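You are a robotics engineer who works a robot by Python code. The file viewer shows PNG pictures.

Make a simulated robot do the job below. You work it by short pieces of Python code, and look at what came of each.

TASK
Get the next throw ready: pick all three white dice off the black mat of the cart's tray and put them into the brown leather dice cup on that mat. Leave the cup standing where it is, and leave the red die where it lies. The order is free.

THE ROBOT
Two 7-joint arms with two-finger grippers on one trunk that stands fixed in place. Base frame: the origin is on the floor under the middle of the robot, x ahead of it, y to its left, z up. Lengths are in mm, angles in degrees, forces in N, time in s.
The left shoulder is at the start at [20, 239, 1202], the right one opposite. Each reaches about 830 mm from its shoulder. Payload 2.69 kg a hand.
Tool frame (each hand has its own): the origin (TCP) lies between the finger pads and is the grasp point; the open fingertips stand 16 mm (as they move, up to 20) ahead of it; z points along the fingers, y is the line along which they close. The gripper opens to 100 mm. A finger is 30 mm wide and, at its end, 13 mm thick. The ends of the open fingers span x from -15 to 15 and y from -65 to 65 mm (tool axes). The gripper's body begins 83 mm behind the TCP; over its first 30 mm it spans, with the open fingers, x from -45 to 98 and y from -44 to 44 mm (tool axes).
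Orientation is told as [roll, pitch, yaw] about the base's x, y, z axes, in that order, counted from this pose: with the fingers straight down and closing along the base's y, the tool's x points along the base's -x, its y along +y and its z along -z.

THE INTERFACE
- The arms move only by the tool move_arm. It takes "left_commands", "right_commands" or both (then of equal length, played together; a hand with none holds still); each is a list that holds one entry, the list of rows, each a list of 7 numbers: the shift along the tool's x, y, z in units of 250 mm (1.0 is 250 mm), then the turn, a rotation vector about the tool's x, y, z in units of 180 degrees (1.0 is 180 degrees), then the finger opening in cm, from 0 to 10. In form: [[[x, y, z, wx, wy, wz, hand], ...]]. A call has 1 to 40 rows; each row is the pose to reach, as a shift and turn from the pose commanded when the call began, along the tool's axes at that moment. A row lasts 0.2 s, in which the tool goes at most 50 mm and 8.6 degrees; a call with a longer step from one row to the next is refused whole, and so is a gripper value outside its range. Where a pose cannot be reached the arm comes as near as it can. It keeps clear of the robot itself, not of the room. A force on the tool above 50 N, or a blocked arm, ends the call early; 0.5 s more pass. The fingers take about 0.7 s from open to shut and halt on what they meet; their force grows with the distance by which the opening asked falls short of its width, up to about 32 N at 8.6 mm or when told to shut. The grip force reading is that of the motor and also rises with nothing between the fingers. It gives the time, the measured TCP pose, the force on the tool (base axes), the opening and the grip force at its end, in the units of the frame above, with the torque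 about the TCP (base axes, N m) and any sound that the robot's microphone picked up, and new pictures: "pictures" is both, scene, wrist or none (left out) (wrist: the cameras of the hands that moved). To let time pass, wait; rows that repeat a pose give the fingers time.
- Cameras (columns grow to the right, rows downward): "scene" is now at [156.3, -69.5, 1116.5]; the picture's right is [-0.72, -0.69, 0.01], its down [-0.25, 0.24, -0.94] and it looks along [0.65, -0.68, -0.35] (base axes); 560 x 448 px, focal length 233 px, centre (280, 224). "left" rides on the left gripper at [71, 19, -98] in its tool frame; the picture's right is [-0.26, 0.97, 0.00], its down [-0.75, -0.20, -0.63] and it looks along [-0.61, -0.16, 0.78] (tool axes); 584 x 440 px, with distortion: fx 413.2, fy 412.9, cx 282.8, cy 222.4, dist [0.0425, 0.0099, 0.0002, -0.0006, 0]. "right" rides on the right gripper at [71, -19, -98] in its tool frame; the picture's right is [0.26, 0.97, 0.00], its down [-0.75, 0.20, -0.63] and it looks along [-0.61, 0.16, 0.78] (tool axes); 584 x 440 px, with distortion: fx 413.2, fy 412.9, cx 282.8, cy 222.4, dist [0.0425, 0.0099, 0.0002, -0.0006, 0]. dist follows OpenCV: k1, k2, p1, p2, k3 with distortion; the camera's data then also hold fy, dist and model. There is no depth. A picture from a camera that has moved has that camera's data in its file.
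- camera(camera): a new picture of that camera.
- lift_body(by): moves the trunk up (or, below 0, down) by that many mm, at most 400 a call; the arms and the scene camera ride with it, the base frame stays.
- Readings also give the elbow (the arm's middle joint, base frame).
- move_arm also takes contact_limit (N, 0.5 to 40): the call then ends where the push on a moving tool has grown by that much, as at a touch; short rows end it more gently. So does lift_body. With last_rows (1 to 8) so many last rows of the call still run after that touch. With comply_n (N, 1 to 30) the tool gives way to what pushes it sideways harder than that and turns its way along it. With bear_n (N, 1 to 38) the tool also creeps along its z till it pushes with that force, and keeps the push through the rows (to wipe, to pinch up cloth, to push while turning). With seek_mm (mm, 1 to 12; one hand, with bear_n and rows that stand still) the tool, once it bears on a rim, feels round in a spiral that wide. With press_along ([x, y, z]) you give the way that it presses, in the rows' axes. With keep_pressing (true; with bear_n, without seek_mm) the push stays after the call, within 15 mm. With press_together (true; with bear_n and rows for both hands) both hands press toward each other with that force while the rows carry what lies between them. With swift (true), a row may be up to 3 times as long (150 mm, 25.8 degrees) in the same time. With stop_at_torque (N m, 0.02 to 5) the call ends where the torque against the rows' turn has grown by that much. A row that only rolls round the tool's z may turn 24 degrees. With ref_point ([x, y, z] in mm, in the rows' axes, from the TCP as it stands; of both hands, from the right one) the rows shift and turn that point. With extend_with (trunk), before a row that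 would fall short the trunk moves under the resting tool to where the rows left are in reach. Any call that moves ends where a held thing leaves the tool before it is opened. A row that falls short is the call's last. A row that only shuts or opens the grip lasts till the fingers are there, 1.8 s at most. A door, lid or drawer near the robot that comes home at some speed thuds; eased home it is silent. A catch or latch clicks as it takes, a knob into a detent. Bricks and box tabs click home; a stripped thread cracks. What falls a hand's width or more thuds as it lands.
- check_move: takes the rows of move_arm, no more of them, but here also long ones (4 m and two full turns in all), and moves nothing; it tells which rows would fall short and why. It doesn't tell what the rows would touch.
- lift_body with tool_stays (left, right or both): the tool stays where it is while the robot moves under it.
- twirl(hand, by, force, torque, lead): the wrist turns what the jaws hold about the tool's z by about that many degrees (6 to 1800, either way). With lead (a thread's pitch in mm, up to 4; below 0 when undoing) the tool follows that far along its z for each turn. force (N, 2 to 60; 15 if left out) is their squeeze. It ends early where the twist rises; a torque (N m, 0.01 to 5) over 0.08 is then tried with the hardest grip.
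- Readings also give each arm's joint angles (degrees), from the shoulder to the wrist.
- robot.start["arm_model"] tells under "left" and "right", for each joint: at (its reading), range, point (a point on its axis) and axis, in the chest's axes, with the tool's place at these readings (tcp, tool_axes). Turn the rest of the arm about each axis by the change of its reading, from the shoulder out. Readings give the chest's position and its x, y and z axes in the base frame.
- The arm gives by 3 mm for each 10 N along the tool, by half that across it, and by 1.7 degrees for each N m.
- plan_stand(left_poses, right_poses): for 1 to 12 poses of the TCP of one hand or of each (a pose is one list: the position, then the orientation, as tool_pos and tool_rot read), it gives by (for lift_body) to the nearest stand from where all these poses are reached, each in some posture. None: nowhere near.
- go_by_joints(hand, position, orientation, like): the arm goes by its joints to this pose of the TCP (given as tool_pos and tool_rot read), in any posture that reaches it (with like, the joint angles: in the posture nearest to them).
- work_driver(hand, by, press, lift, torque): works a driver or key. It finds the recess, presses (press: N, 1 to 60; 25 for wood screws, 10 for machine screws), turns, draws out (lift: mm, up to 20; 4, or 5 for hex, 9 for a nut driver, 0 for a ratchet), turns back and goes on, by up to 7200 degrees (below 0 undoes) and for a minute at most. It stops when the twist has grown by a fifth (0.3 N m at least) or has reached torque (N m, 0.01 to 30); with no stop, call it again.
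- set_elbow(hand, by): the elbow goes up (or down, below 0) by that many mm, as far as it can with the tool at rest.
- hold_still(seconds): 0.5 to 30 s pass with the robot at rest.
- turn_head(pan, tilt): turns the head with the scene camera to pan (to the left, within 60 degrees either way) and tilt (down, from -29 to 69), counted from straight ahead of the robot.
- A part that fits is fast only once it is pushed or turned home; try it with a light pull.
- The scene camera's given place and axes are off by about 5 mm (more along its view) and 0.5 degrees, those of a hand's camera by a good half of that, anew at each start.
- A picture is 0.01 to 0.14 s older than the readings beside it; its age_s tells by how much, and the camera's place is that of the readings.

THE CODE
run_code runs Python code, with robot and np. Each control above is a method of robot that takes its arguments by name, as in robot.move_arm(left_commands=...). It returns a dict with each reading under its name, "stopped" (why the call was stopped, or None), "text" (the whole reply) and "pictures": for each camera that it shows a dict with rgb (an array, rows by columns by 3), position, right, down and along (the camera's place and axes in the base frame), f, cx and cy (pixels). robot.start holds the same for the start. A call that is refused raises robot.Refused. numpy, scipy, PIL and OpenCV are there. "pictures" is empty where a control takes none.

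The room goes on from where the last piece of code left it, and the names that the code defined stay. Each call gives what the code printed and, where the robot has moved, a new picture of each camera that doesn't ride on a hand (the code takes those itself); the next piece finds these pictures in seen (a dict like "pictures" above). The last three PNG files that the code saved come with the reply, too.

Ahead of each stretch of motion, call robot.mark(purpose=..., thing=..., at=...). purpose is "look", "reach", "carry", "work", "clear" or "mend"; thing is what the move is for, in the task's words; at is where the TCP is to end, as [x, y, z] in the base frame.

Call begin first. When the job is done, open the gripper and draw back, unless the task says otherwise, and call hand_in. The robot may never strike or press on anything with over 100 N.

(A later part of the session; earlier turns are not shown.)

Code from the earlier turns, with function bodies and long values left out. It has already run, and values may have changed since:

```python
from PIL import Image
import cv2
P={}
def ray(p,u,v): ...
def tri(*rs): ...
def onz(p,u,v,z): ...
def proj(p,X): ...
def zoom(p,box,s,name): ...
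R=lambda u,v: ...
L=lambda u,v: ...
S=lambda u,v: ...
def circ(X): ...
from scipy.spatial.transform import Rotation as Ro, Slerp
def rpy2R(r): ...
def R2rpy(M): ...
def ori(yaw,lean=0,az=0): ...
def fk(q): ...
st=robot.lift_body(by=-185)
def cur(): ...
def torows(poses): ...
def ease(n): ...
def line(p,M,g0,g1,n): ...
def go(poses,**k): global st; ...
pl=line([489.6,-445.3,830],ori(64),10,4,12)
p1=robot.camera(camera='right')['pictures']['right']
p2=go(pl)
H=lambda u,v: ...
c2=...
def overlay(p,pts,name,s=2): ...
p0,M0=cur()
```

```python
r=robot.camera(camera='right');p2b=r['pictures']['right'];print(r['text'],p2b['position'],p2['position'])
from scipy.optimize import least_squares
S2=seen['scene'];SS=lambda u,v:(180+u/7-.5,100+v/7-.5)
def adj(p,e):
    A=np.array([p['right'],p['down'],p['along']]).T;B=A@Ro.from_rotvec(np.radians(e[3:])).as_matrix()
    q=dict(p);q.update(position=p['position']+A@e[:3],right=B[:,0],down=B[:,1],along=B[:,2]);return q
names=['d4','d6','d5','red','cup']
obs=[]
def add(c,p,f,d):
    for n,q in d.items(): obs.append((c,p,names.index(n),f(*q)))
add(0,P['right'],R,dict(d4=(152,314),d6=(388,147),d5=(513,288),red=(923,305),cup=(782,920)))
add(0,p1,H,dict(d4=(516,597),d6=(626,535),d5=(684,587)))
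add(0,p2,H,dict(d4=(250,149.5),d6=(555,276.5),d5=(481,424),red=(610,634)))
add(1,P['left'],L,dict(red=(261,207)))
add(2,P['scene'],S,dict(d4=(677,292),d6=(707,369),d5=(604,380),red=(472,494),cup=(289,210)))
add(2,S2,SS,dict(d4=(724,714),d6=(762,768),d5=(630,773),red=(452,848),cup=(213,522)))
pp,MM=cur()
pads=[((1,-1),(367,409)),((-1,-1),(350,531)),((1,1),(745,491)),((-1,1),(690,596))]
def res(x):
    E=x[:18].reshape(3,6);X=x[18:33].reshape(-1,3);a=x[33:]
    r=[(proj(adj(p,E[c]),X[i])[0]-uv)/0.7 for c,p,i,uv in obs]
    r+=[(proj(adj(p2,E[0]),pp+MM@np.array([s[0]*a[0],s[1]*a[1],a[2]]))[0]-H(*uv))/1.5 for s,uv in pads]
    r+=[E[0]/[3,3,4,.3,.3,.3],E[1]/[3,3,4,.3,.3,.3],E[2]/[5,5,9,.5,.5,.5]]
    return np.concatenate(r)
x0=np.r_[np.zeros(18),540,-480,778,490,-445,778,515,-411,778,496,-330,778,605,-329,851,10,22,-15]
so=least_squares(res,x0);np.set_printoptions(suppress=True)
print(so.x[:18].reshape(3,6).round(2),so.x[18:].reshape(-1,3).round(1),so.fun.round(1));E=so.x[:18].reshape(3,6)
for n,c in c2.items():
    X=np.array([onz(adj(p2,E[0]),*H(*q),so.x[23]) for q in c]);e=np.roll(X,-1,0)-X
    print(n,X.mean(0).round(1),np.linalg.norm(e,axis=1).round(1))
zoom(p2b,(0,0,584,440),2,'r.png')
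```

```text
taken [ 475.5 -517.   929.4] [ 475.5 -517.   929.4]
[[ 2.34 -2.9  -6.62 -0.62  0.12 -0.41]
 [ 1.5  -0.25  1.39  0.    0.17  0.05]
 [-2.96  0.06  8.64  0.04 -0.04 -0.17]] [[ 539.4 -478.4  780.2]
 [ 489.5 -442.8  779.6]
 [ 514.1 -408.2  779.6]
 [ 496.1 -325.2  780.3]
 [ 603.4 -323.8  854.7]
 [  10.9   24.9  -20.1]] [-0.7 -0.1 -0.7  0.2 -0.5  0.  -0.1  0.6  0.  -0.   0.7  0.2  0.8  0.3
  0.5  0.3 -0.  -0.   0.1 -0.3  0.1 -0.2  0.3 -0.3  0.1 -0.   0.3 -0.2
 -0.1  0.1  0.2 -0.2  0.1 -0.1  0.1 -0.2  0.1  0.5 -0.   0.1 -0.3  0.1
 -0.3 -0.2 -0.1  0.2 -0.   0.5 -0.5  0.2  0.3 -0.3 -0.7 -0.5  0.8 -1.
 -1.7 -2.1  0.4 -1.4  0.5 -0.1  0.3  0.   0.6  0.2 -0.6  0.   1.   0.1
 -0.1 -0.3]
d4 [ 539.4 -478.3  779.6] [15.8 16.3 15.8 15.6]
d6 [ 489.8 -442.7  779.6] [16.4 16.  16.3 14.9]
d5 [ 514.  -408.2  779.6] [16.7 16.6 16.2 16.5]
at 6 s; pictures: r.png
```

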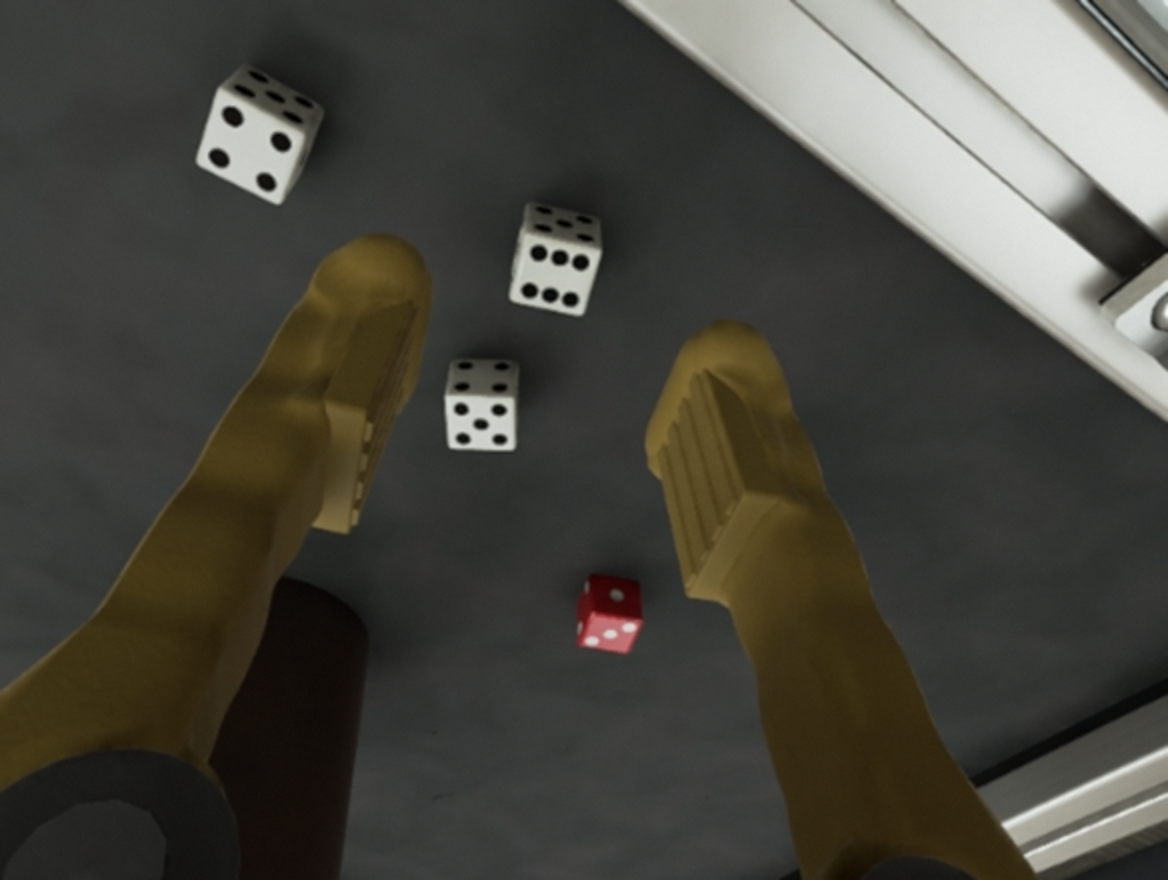

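```python
robot.mark(purpose='reach',thing='first white die',at=[489.7,-442.7,785])
p3=go(line([489.7,-442.7,785],ori(66),4,3.4,7),contact_limit=4)
p0,M0=cur()
overlay(adj(p3,E[0]),list(so.x[18:30].reshape(-1,3))+[p0+M0@np.array([0,0,6])],'r.png')
zoom(robot.camera(camera='scene')['pictures']['scene'],(180,100,340,240),7,'s.png')
```

```text
clock: 8.6
right_tool_pos: [490.1, -442.0, 783.2]
right_tool_rot: [-0.3, -0.1, 65.9]
right_ft_force: [-0.1, 0.2, -0.3]
right_ft_torque: [-0.01, -0.01, -0.03]
right_grip_width: 33.7
right_gripper_force: 0.0
right_joint angles: [133.1, 32.2, -0.6, 85.6, -29.5, -45.5, -69.7]
right_elbow: [237.1, -410.7, 1180.4]
right joints allow a turn about the tool's z of: [300.0, -120.0]
at 9 s; pictures: scene, r.png, s.png
```

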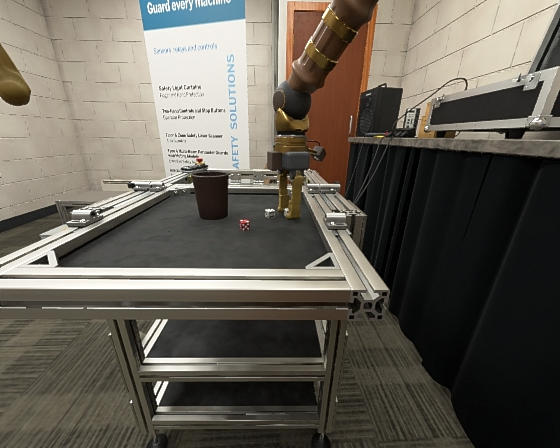

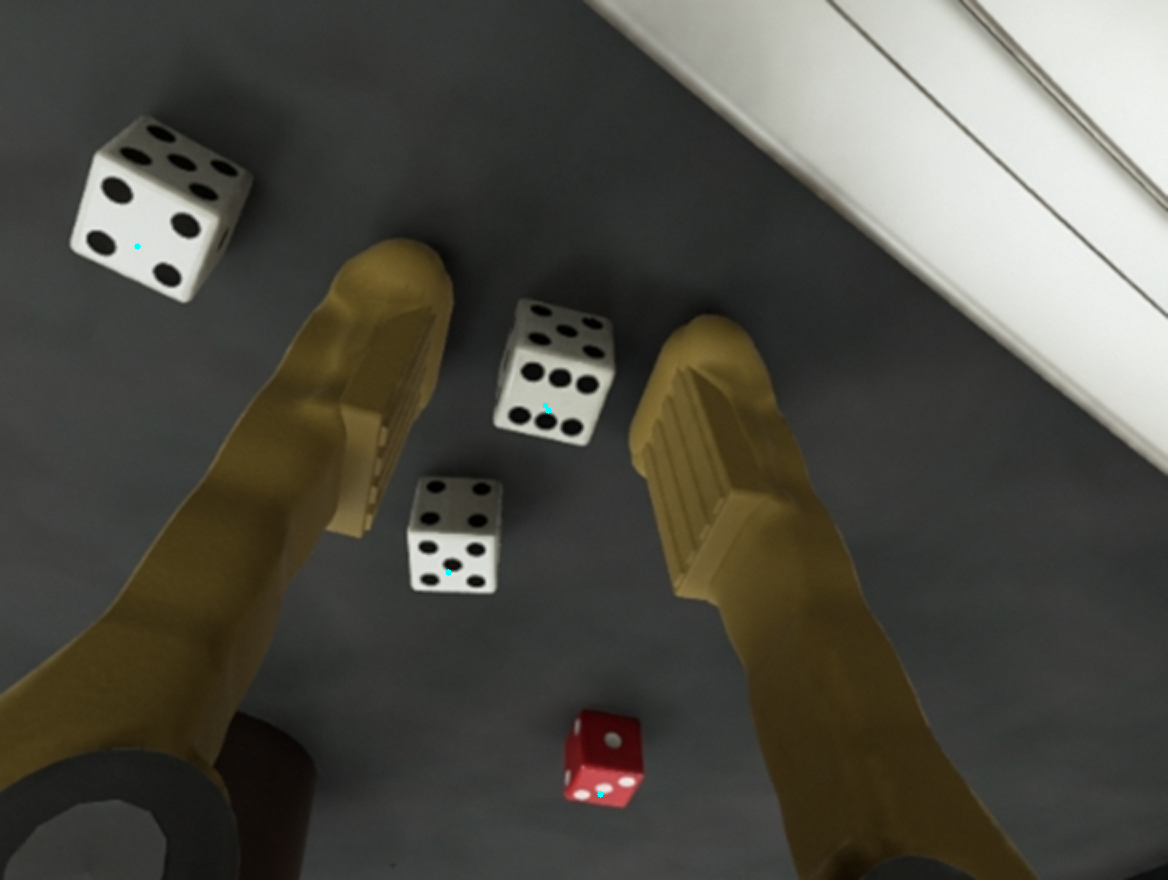

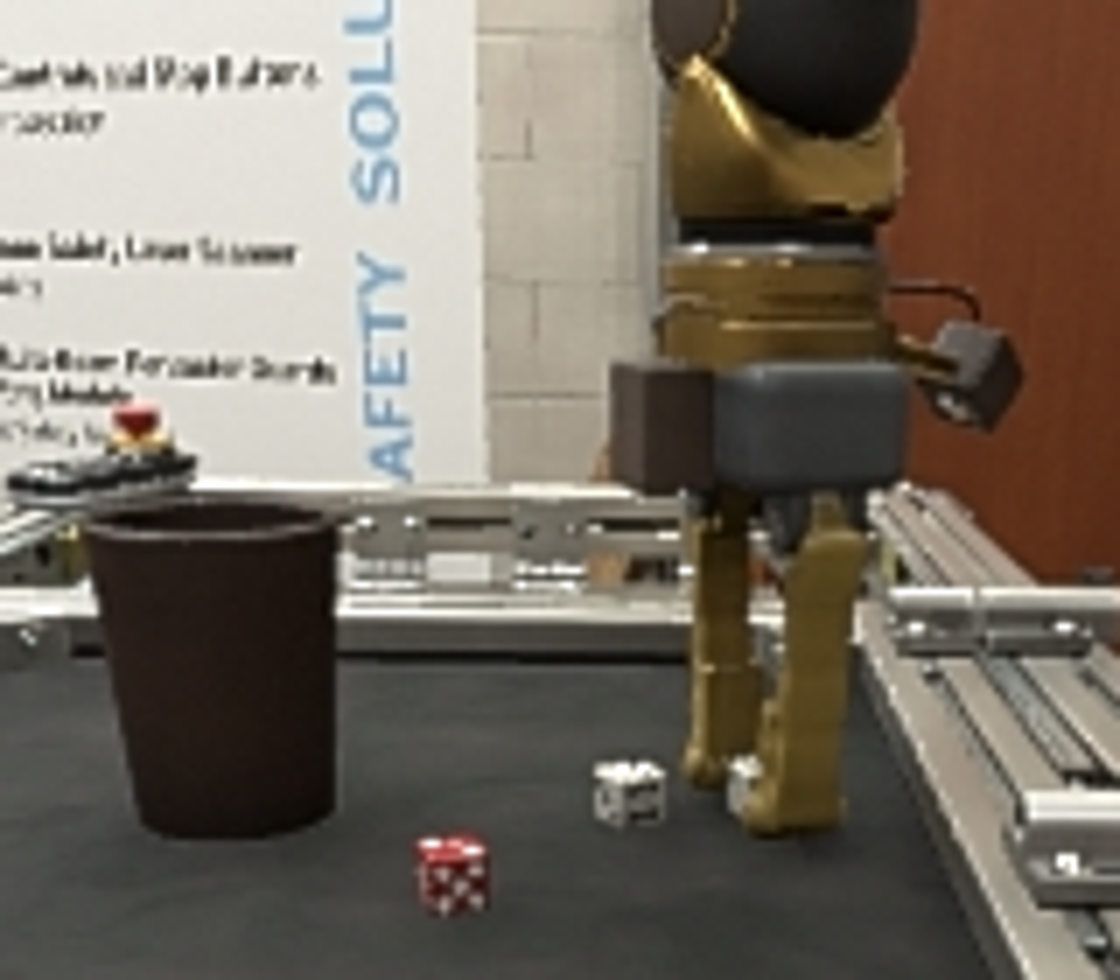

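```python
p0,M0=cur()
p4=go([(p0,M0,1.0)])
zoom(p4,(0,0,584,440),2,'r.png')
zoom(robot.camera(camera='scene')['pictures']['scene'],(180,100,340,240),7,'s.png')
```

```text
clock: 9.8
right_tool_pos: [489.6, -442.4, 783.6]
right_tool_rot: [-0.4, -0.1, 65.9]
right_ft_force: [-0.5, -0.2, -0.5]
right_mean force: [0.17, -0.13, -0.08]
right_ft_torque: [0.01, 0.0, -0.02]
right_grip_width: 16.0
right_gripper_force: 16.1
right_joint angles: [133.3, 32.2, -0.7, 85.7, -29.6, -45.4, -69.7]
right_elbow: [236.9, -411.0, 1184.9]
right joints allow a turn about the tool's z of: [300.0, -120.0]
at 10 s; pictures: scene, r.png, s.png
```

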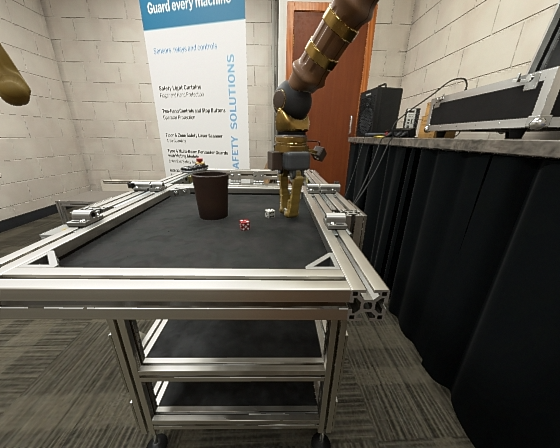

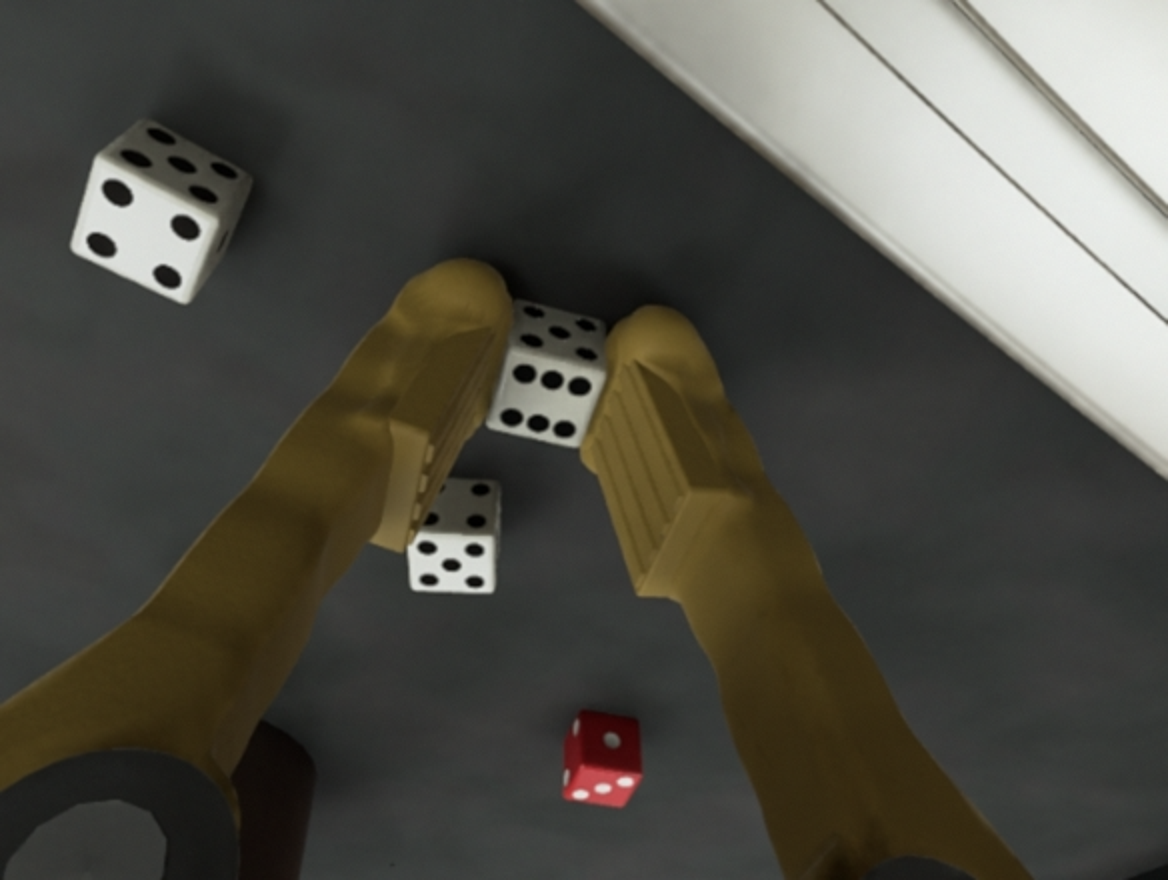

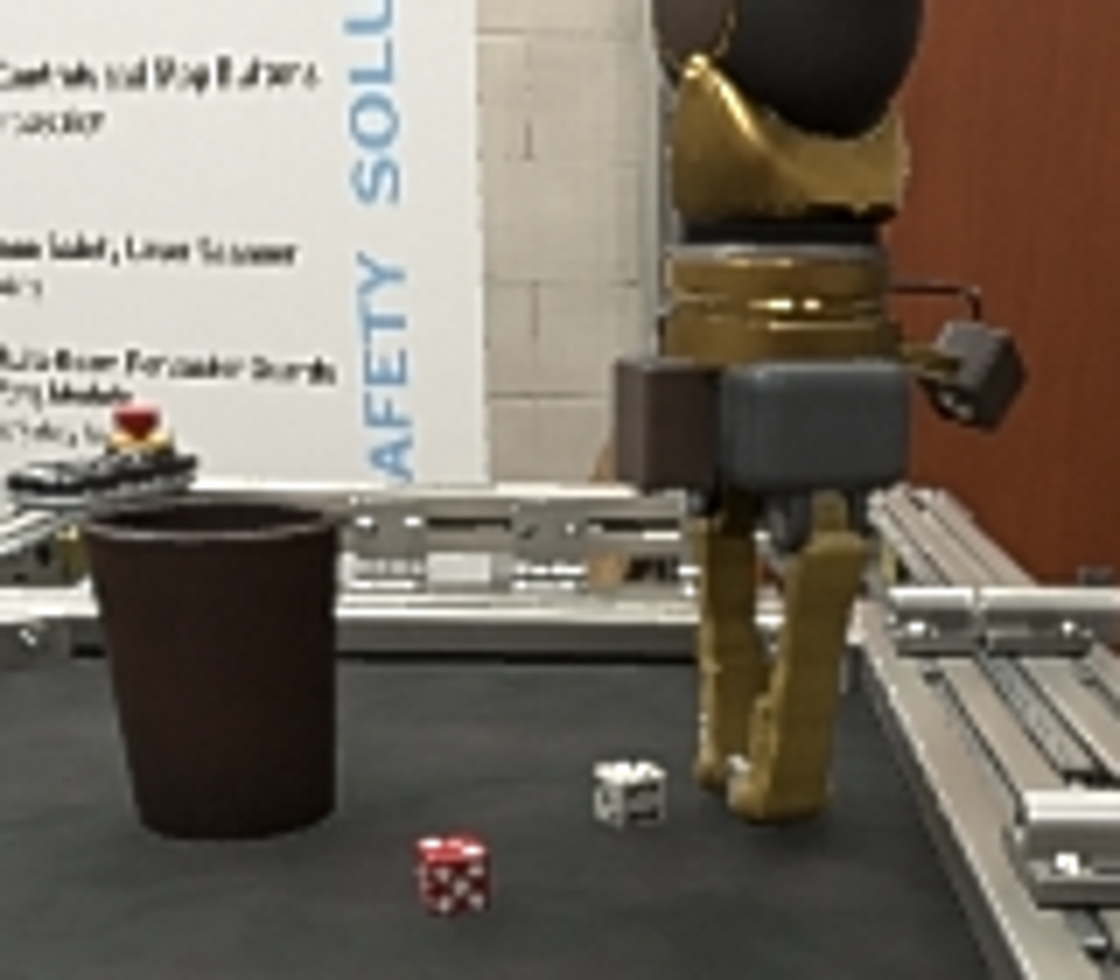

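```python
p0,M0=cur();q=adj(p4,E[0])
def ontool(q,u,v,x):
    o,d=ray(q,*H(u,v));o=M0.T@(o-p0);d=M0.T@d;return (o+d*(x-o[0])/d[0]).round(1)
for uv in [(398,297),(375,328),(335,380),(305,412),(262,472),(215,515),(145,608),(716,370),(725,405),(745,440),(765,485),(795,520),(825,585),(905,720)]:
    print(uv,ontool(q,*uv,10))
def curve(pts,M,gs,n,rs=(0,1)):
    p0,M0=cur();W=np.array([p0,*pts],float)
    from scipy.interpolate import BSpline
    k=min(3,len(W)-1);kn=np.r_[[0]*k,np.linspace(0,1,len(W)-k+1),[1]*k]
    C=BSpline(kn,W,k)(np.linspace(0,1,400));a=np.r_[0,np.cumsum(np.linalg.norm(np.diff(C,axis=0),axis=1))];a/=a[-1]
    sl=Slerp([0,1],Ro.from_matrix([M0,M]))
    return [(np.array([np.interp(s,a,C[:,i]) for i in range(3)]),sl(np.interp(s,rs,[0,1])).as_matrix(),np.interp(s,*gs)) for s in ease(n)]
for lean in (0,3):
    pl=curve([[490,-442,850],[520,-410,905],[570,-358,900],[603.5,-324,887]],ori(66,lean,9),([0,1],[1,1]),11)
    print(lean,robot.check_move(right_commands=[torows(pl+[([603.5,-324,850],ori(66,lean,9),1)])])['text'])
print(np.array([p[0] for p in pl]).round())
```

```text
(398, 297) [ 10.  -25.2   8.8]
(375, 328) [ 10.  -26.9  -0.8]
(335, 380) [ 10.  -29.5 -14.6]
(305, 412) [ 10.  -31.5 -22.1]
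(262, 472) [ 10.  -33.3 -33.6]
(215, 515) [ 10.  -35.9 -41. ]
(145, 608) [ 10.  -37.9 -53.4]
(716, 370) [10.  26.3  9.4]
(725, 405) [10.  26.4 -0.1]
(745, 440) [10.  28.2 -8. ]
(765, 485) [ 10.   29.5 -17.4]
(795, 520) [ 10.   32.5 -23.4]
(825, 585) [ 10.   33.9 -34.3]
(905, 720) [ 10.   38.4 -51.9]
0 every row is in reach
3 every row is in reach
[[ 490. -442.  797.]
 [ 491. -441.  816.]
 [ 494. -437.  838.]
 [ 501. -430.  861.]
 [ 514. -417.  880.]
 [ 530. -399.  893.]
 [ 548. -380.  898.]
 [ 566. -362.  897.]
 [ 581. -347.  894.]
 [ 594. -333.  890.]
 [ 604. -324.  887.]]
at 10 s; pictures: scene
```

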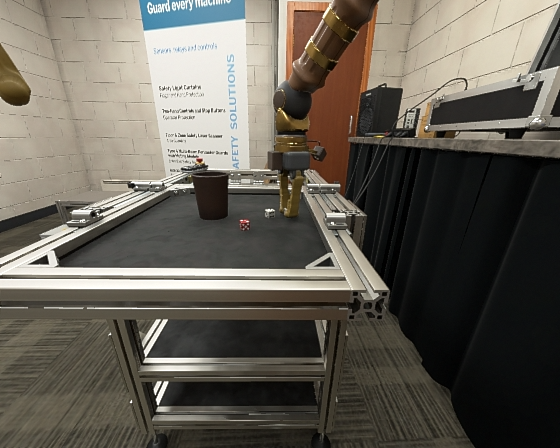

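```python
robot.mark(purpose='carry',thing='first white die into the dice cup',at=[603.5,-324,861])
pl=curve([[490,-442,850],[520,-410,905],[570,-358,900],[603.5,-324,888]],ori(66),([0,1],[1,1]),11)
p5=go(pl)
ring=lambda c,r,n=24:[np.array(c)+r*np.array([np.cos(a),np.sin(a),0]) for a in np.linspace(0,2*np.pi,n,endpoint=False)]
overlay(adj(p5,E[0]),ring([603.5,-324,854.7],32),'r.png')
S5=robot.camera(camera='scene')['pictures']['scene'];zoom(S5,(160,90,320,230),7,'s.png')
```

```text
clock: 12.9
right_tool_pos: [601.7, -323.9, 887.2]
right_tool_rot: [0.1, 0.4, 66.0]
right_ft_force: [-0.9, -0.6, -0.3]
right_ft_torque: [-0.02, -0.04, -0.01]
right_grip_width: 16.0
right_gripper_force: 16.1
right_joint angles: [124.8, 14.9, 11.3, 55.0, -19.0, -70.6, -65.4]
right_elbow: [292.4, -318.0, 1171.6]
right joints allow a turn about the tool's z of: [260.0, -110.0]
at 13 s; pictures: scene, r.png, s.png
```

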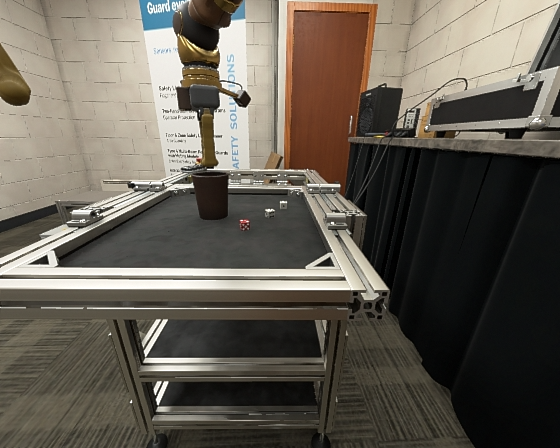

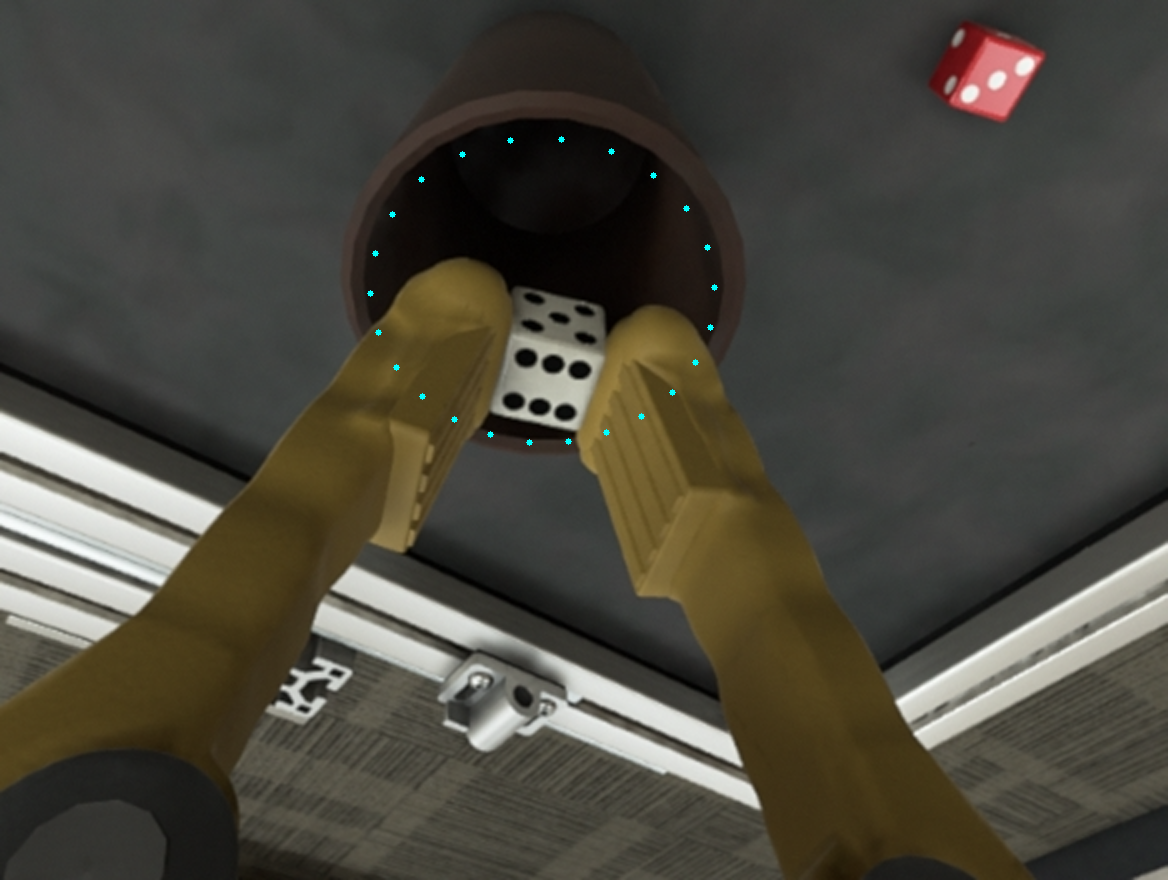

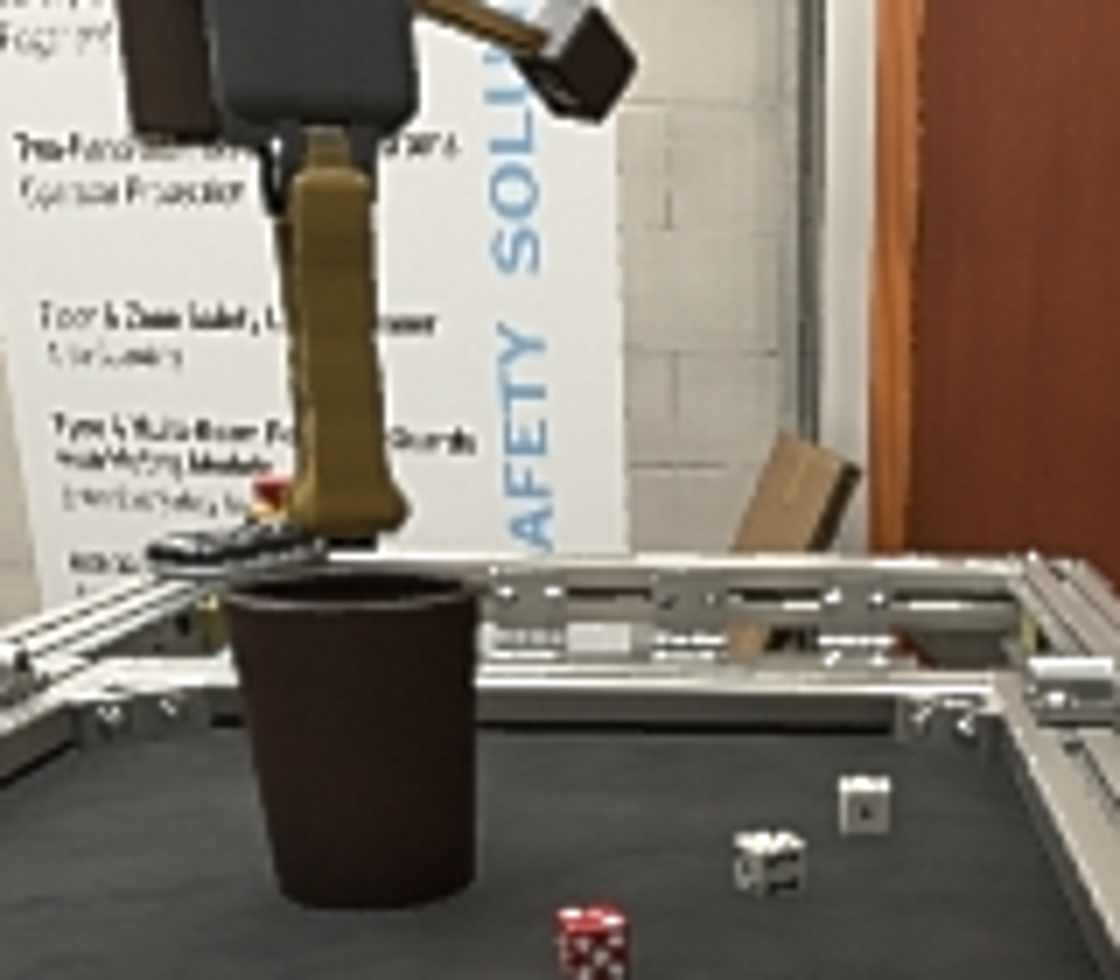

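```python
cc,rr,e_=circ(np.array([onz(adj(p5,E[0]),*H(*q),854.5) for q in [(365,275),(400,180),(450,138),(530,118),(620,135),(690,190),(724,280),(715,340),(540,437)]]));print(cc,rr,e_)
assert np.linalg.norm(cc-[603.5,-324])<6
p6=go(line([*cc,861],ori(66),1,1,4),contact_limit=3)
zoom(p6,(0,0,584,440),2,'r0.png')
if st['stopped'] is None:
    robot.mark(purpose='clear',thing='first white die',at=[*map(float,cc),861])
    p0,M0=cur();p7=go([(p0,M0,2.1)])
    zoom(p7,(0,0,584,440),2,'r.png')
zoom(robot.camera(camera='scene')['pictures']['scene'],(160,90,320,240),7,'s.png')
```

```text
[ 602.8 -326. ] 33.1 [ 0.   0.1  0.3 -0.  -0.2 -0.4 -0.   0.7 -0.4]
clock: 14.4
right_tool_pos: [604.7, -326.8, 862.3]
right_tool_rot: [0.2, -0.2, 66.0]
right_ft_force: [0.0, -0.1, 0.0]
right_ft_torque: [0.0, -0.03, -0.04]
right_grip_width: 16.0
right_gripper_force: 16.3
right_joint angles: [122.4, 15.4, 11.3, 55.6, -18.9, -67.5, -65.7]
right_elbow: [297.6, -317.7, 1161.3]
right joints allow a turn about the tool's z of: [260.0, -110.0]
clock: 15.1
right_tool_pos: [603.6, -326.8, 860.5]
right_tool_rot: [0.3, -0.3, 66.0]
right_ft_force: [0.1, 0.0, -0.5]
right_mean force: [-0.07, 0.25, 0.22]
right_ft_torque: [0.02, -0.01, -0.03]
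right_grip_width: 20.6
right_gripper_force: 0.1
right_joint angles: [122.4, 15.5, 11.4, 55.7, -18.9, -67.4, -65.8]
right_elbow: [300.6, -317.4, 1160.2]
right joints allow a turn about the tool's z of: [260.0, -110.0]
at 15 s; pictures: scene, r0.png, r.png, s.png
```

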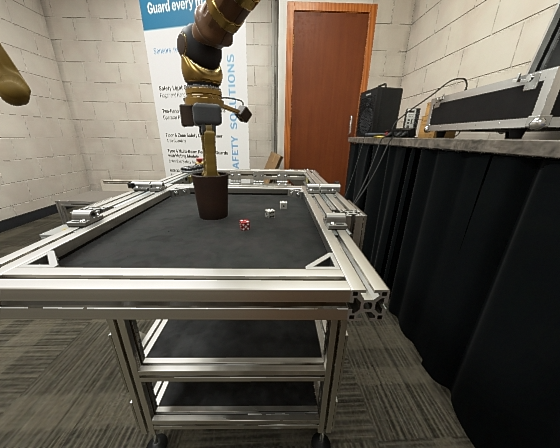

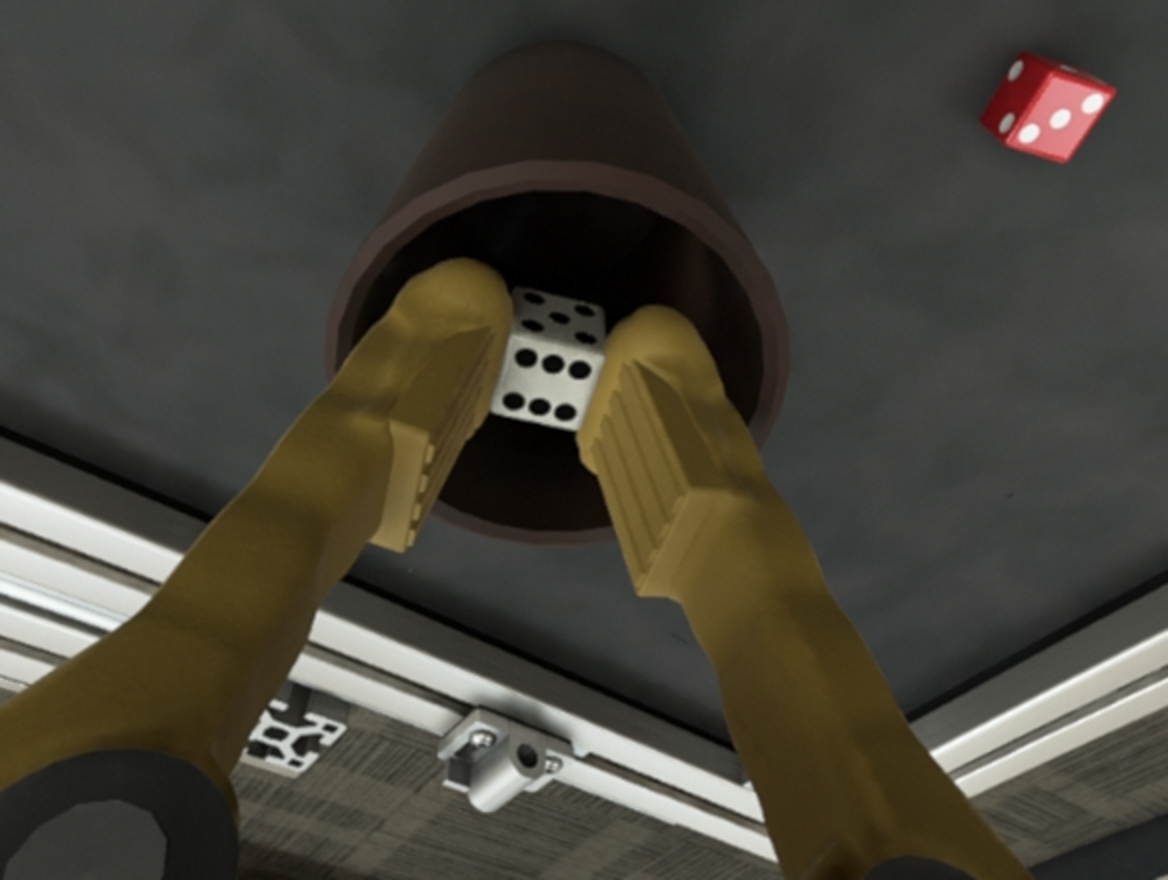

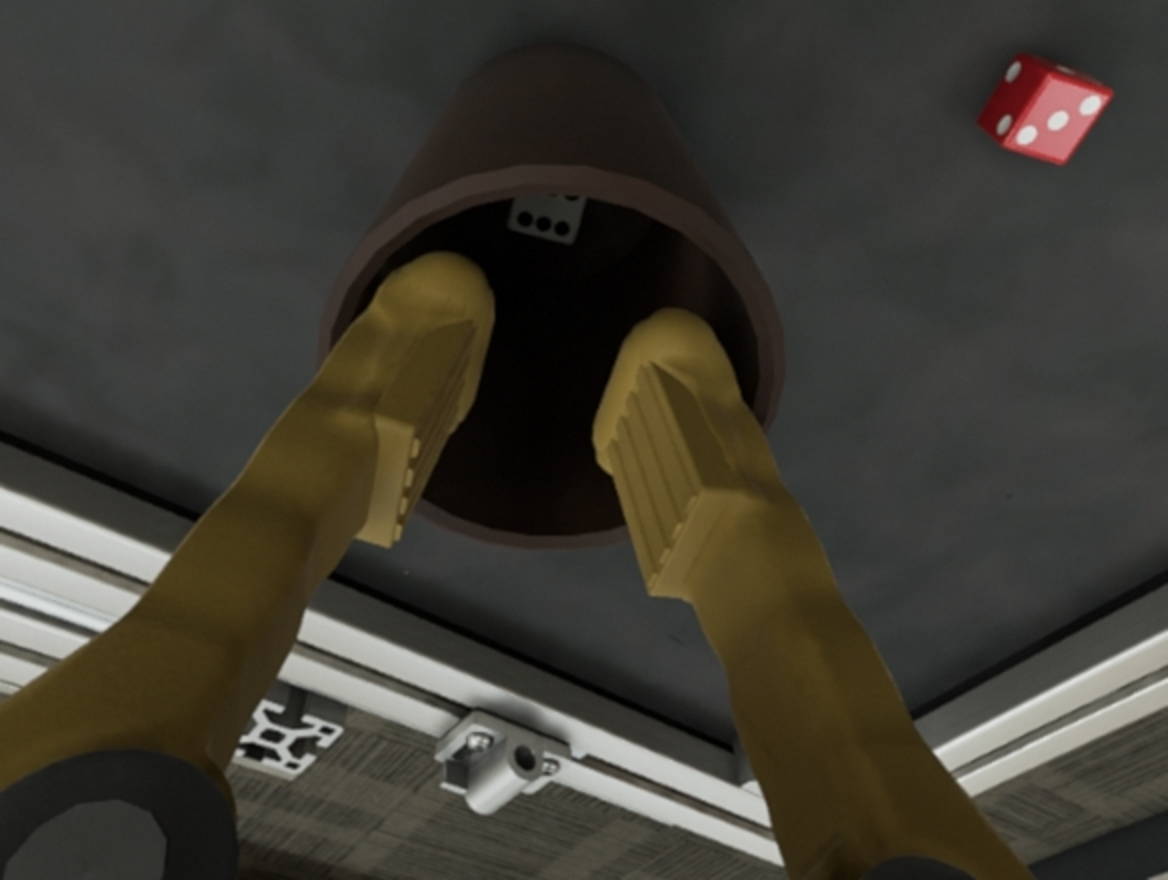

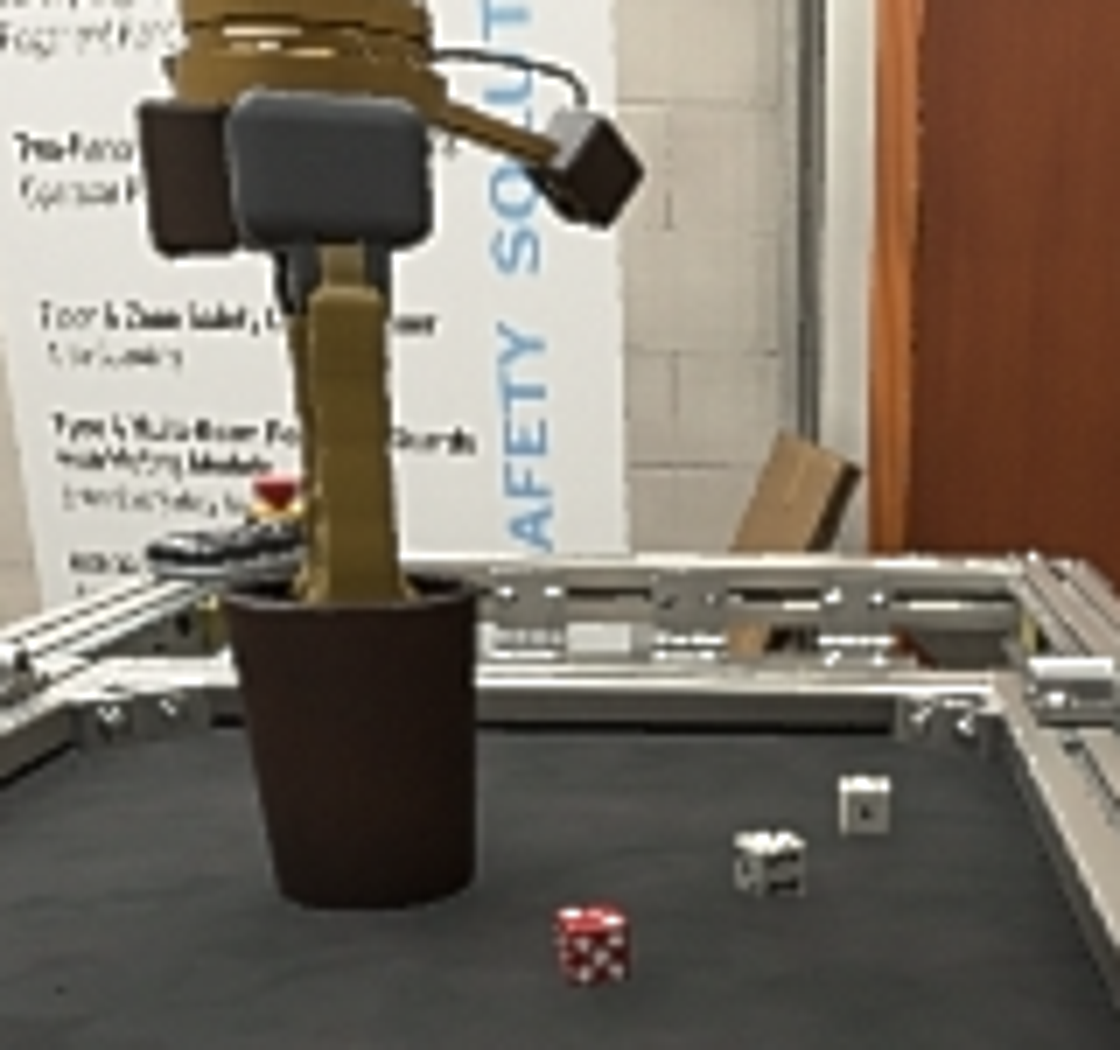

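```python
q=adj(p3,E[0])
for n,uv in [('d4',(142.5,233)),('d6',(553,399)),('d5',(452,564.5))]: print(n,onz(q,*H(*uv),779))
robot.mark(purpose='reach',thing='second white die',at=[513.3,-409.5,783.5])
pl=curve([[603.5,-326.5,900],[575,-352,905],[525,-398,885],[513.3,-409.5,850],[513.3,-409.5,808]],ori(76),([0,.2,.7,1],[2.1,2.1,3.4,3.4]),12,rs=(.15,.85))
print(np.array([p[0] for p in pl]).round())
p8=go(pl)
overlay(adj(p8,E[0]),[[513.3,-409.5,779],[538.8,-480,779]],'r.png')
```

```text
d4 [ 538.58432615 -479.67107887  779.        ]
d6 [ 488.5167338  -444.41981087  779.        ]
d5 [ 513.26410149 -409.53801775  779.        ]
[[ 603. -327.  871.]
 [ 601. -329.  885.]
 [ 592. -337.  898.]
 [ 578. -349.  901.]
 [ 563. -363.  898.]
 [ 547. -378.  892.]
 [ 533. -391.  882.]
 [ 522. -401.  868.]
 [ 517. -406.  850.]
 [ 514. -409.  833.]
 [ 513. -409.  819.]
 [ 513. -410.  808.]]
clock: 18.0
right_tool_pos: [514.2, -407.5, 810.0]
right_tool_rot: [-0.4, 0.0, 75.9]
right_ft_force: [-0.1, 1.5, -0.4]
right_ft_torque: [-0.01, 0.01, 0.06]
right_grip_width: 34.1
right_gripper_force: 0.0
right_joint angles: [133.0, 28.8, 3.6, 82.6, -28.7, -49.9, -76.5]
right_elbow: [246.4, -391.4, 1190.4]
right joints allow a turn about the tool's z of: [300.0, -110.0]
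at 18 s; pictures: scene, r.png
```

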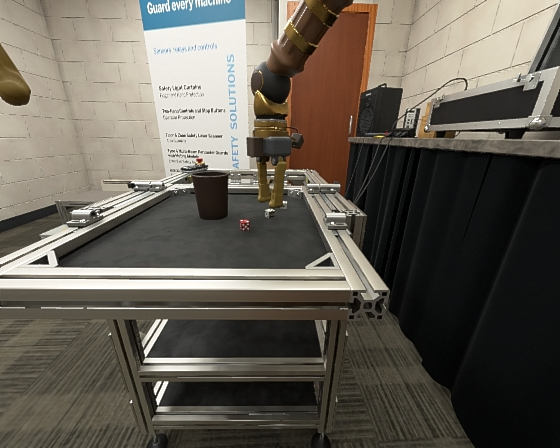

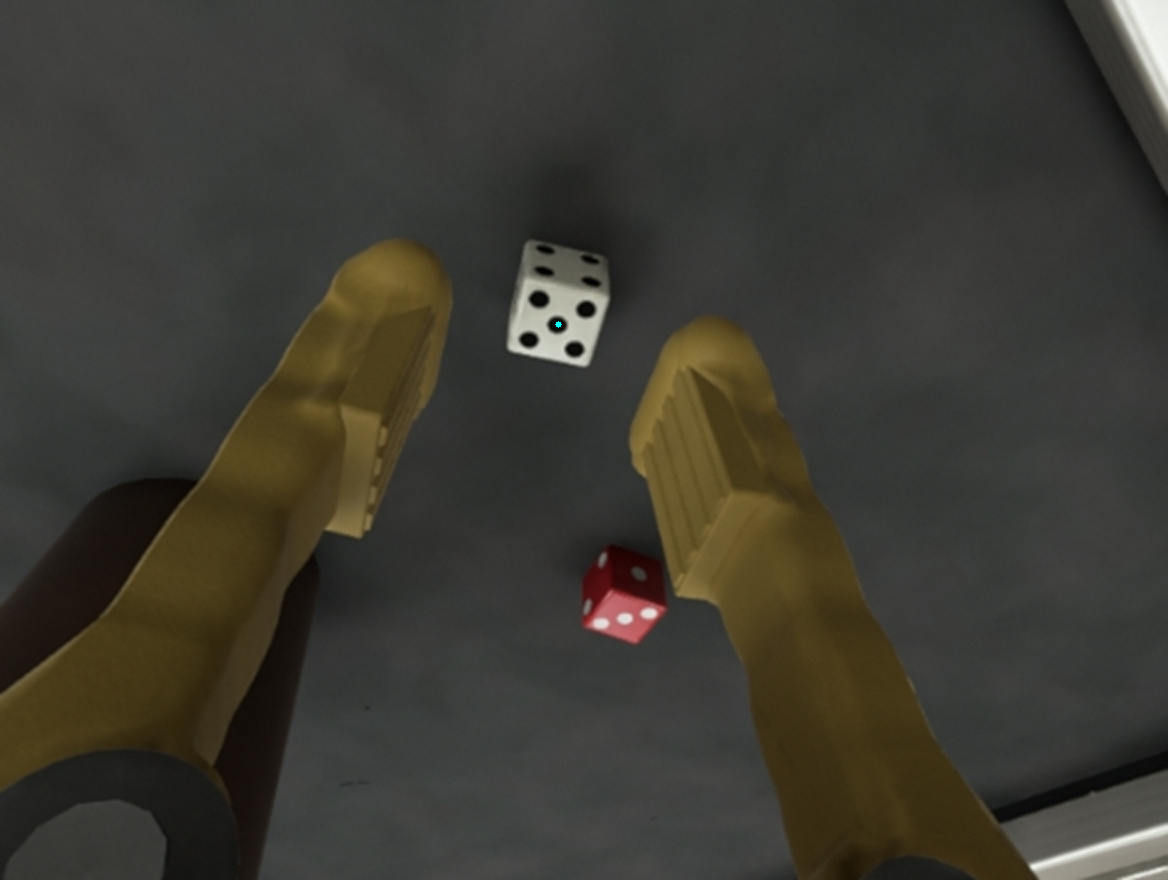

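```python
p0,M0=cur()
p9=go(line(p0+[-.4,-1,-25.5],M0,3.4,3.2,4),contact_limit=4)
if st['right_tool_pos'][2]<786:
    p0,M0=cur();p9=go([(p0,M0,1.0)])
zoom(p9,(0,0,584,440),2,'r.png')
```

```text
clock: 20.0
right_tool_pos: [514.5, -410.1, 782.2]
right_tool_rot: [-0.3, -0.2, 76.0]
right_ft_force: [0.7, 0.0, -0.7]
right_ft_torque: [0.04, -0.01, -0.03]
right_grip_width: 34.1
right_gripper_force: 0.0
right_joint angles: [129.7, 29.0, 3.8, 82.3, -28.9, -46.9, -76.5]
right_elbow: [255.8, -393.4, 1175.7]
right joints allow a turn about the tool's z of: [300.0, -110.0]
clock: 21.1
right_tool_pos: [515.5, -409.9, 782.8]
right_tool_rot: [-0.2, -0.2, 76.0]
right_ft_force: [0.0, -0.2, -0.2]
right_mean force: [-0.05, 0.3, 0.16]
right_ft_torque: [-0.01, 0.0, -0.02]
right_grip_width: 16.0
right_gripper_force: 16.4
right_joint angles: [129.7, 29.1, 4.0, 82.1, -28.8, -47.3, -76.7]
right_elbow: [255.0, -393.8, 1176.8]
right joints allow a turn about the tool's z of: [300.0, -110.0]
at 21 s; pictures: scene, r.png
```

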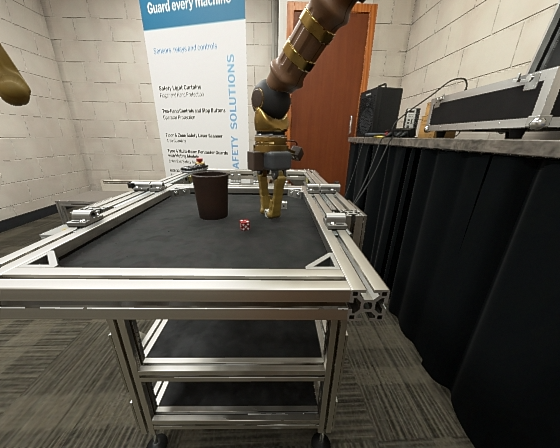

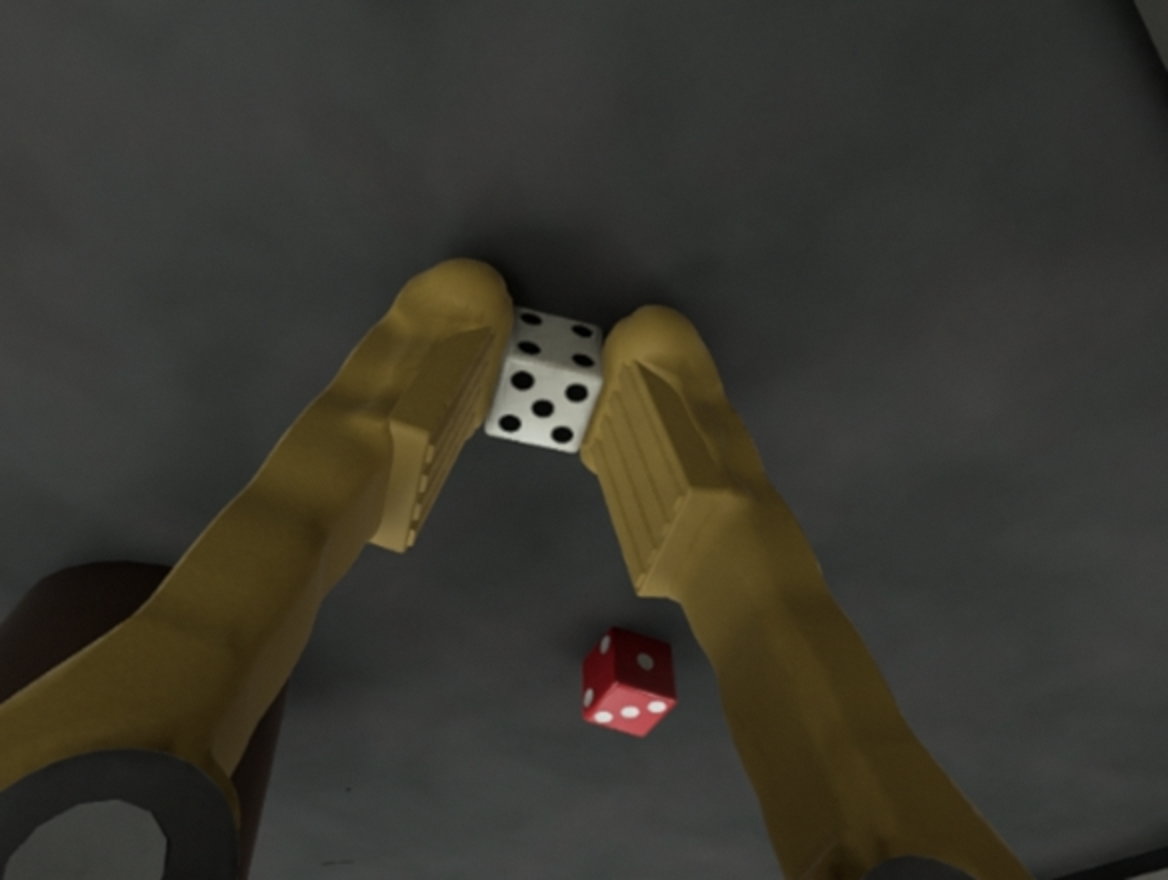

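```python
robot.mark(purpose='carry',thing='second white die into the dice cup',at=[603,-326,861])
pl=curve([[515,-410,850],[530,-396,908],[575,-353,902],[603,-326,888]],ori(68),([0,1],[1,1]),10,rs=(.15,1))
print(np.array([p[0] for p in pl]).round())
p10=go(pl)
overlay(adj(p10,E[0]),ring([*cc,854.5],33),'r.png')
```

```text
[[ 516. -410.  796.]
 [ 516. -409.  815.]
 [ 518. -408.  837.]
 [ 522. -404.  862.]
 [ 531. -395.  884.]
 [ 547. -380.  898.]
 [ 565. -363.  900.]
 [ 581. -347.  897.]
 [ 594. -335.  892.]
 [ 603. -326.  888.]]
clock: 23.7
right_tool_pos: [600.3, -324.0, 888.7]
right_tool_rot: [0.1, 0.5, 68.1]
right_ft_force: [-0.1, 0.3, -0.6]
right_ft_torque: [0.0, 0.03, 0.01]
right_grip_width: 16.0
right_gripper_force: 16.2
right_joint angles: [125.5, 14.9, 10.8, 56.2, -18.9, -70.0, -67.5]
right_elbow: [291.7, -314.4, 1178.6]
right joints allow a turn about the tool's z of: [260.0, -110.0]
at 24 s; pictures: scene, r.png
```

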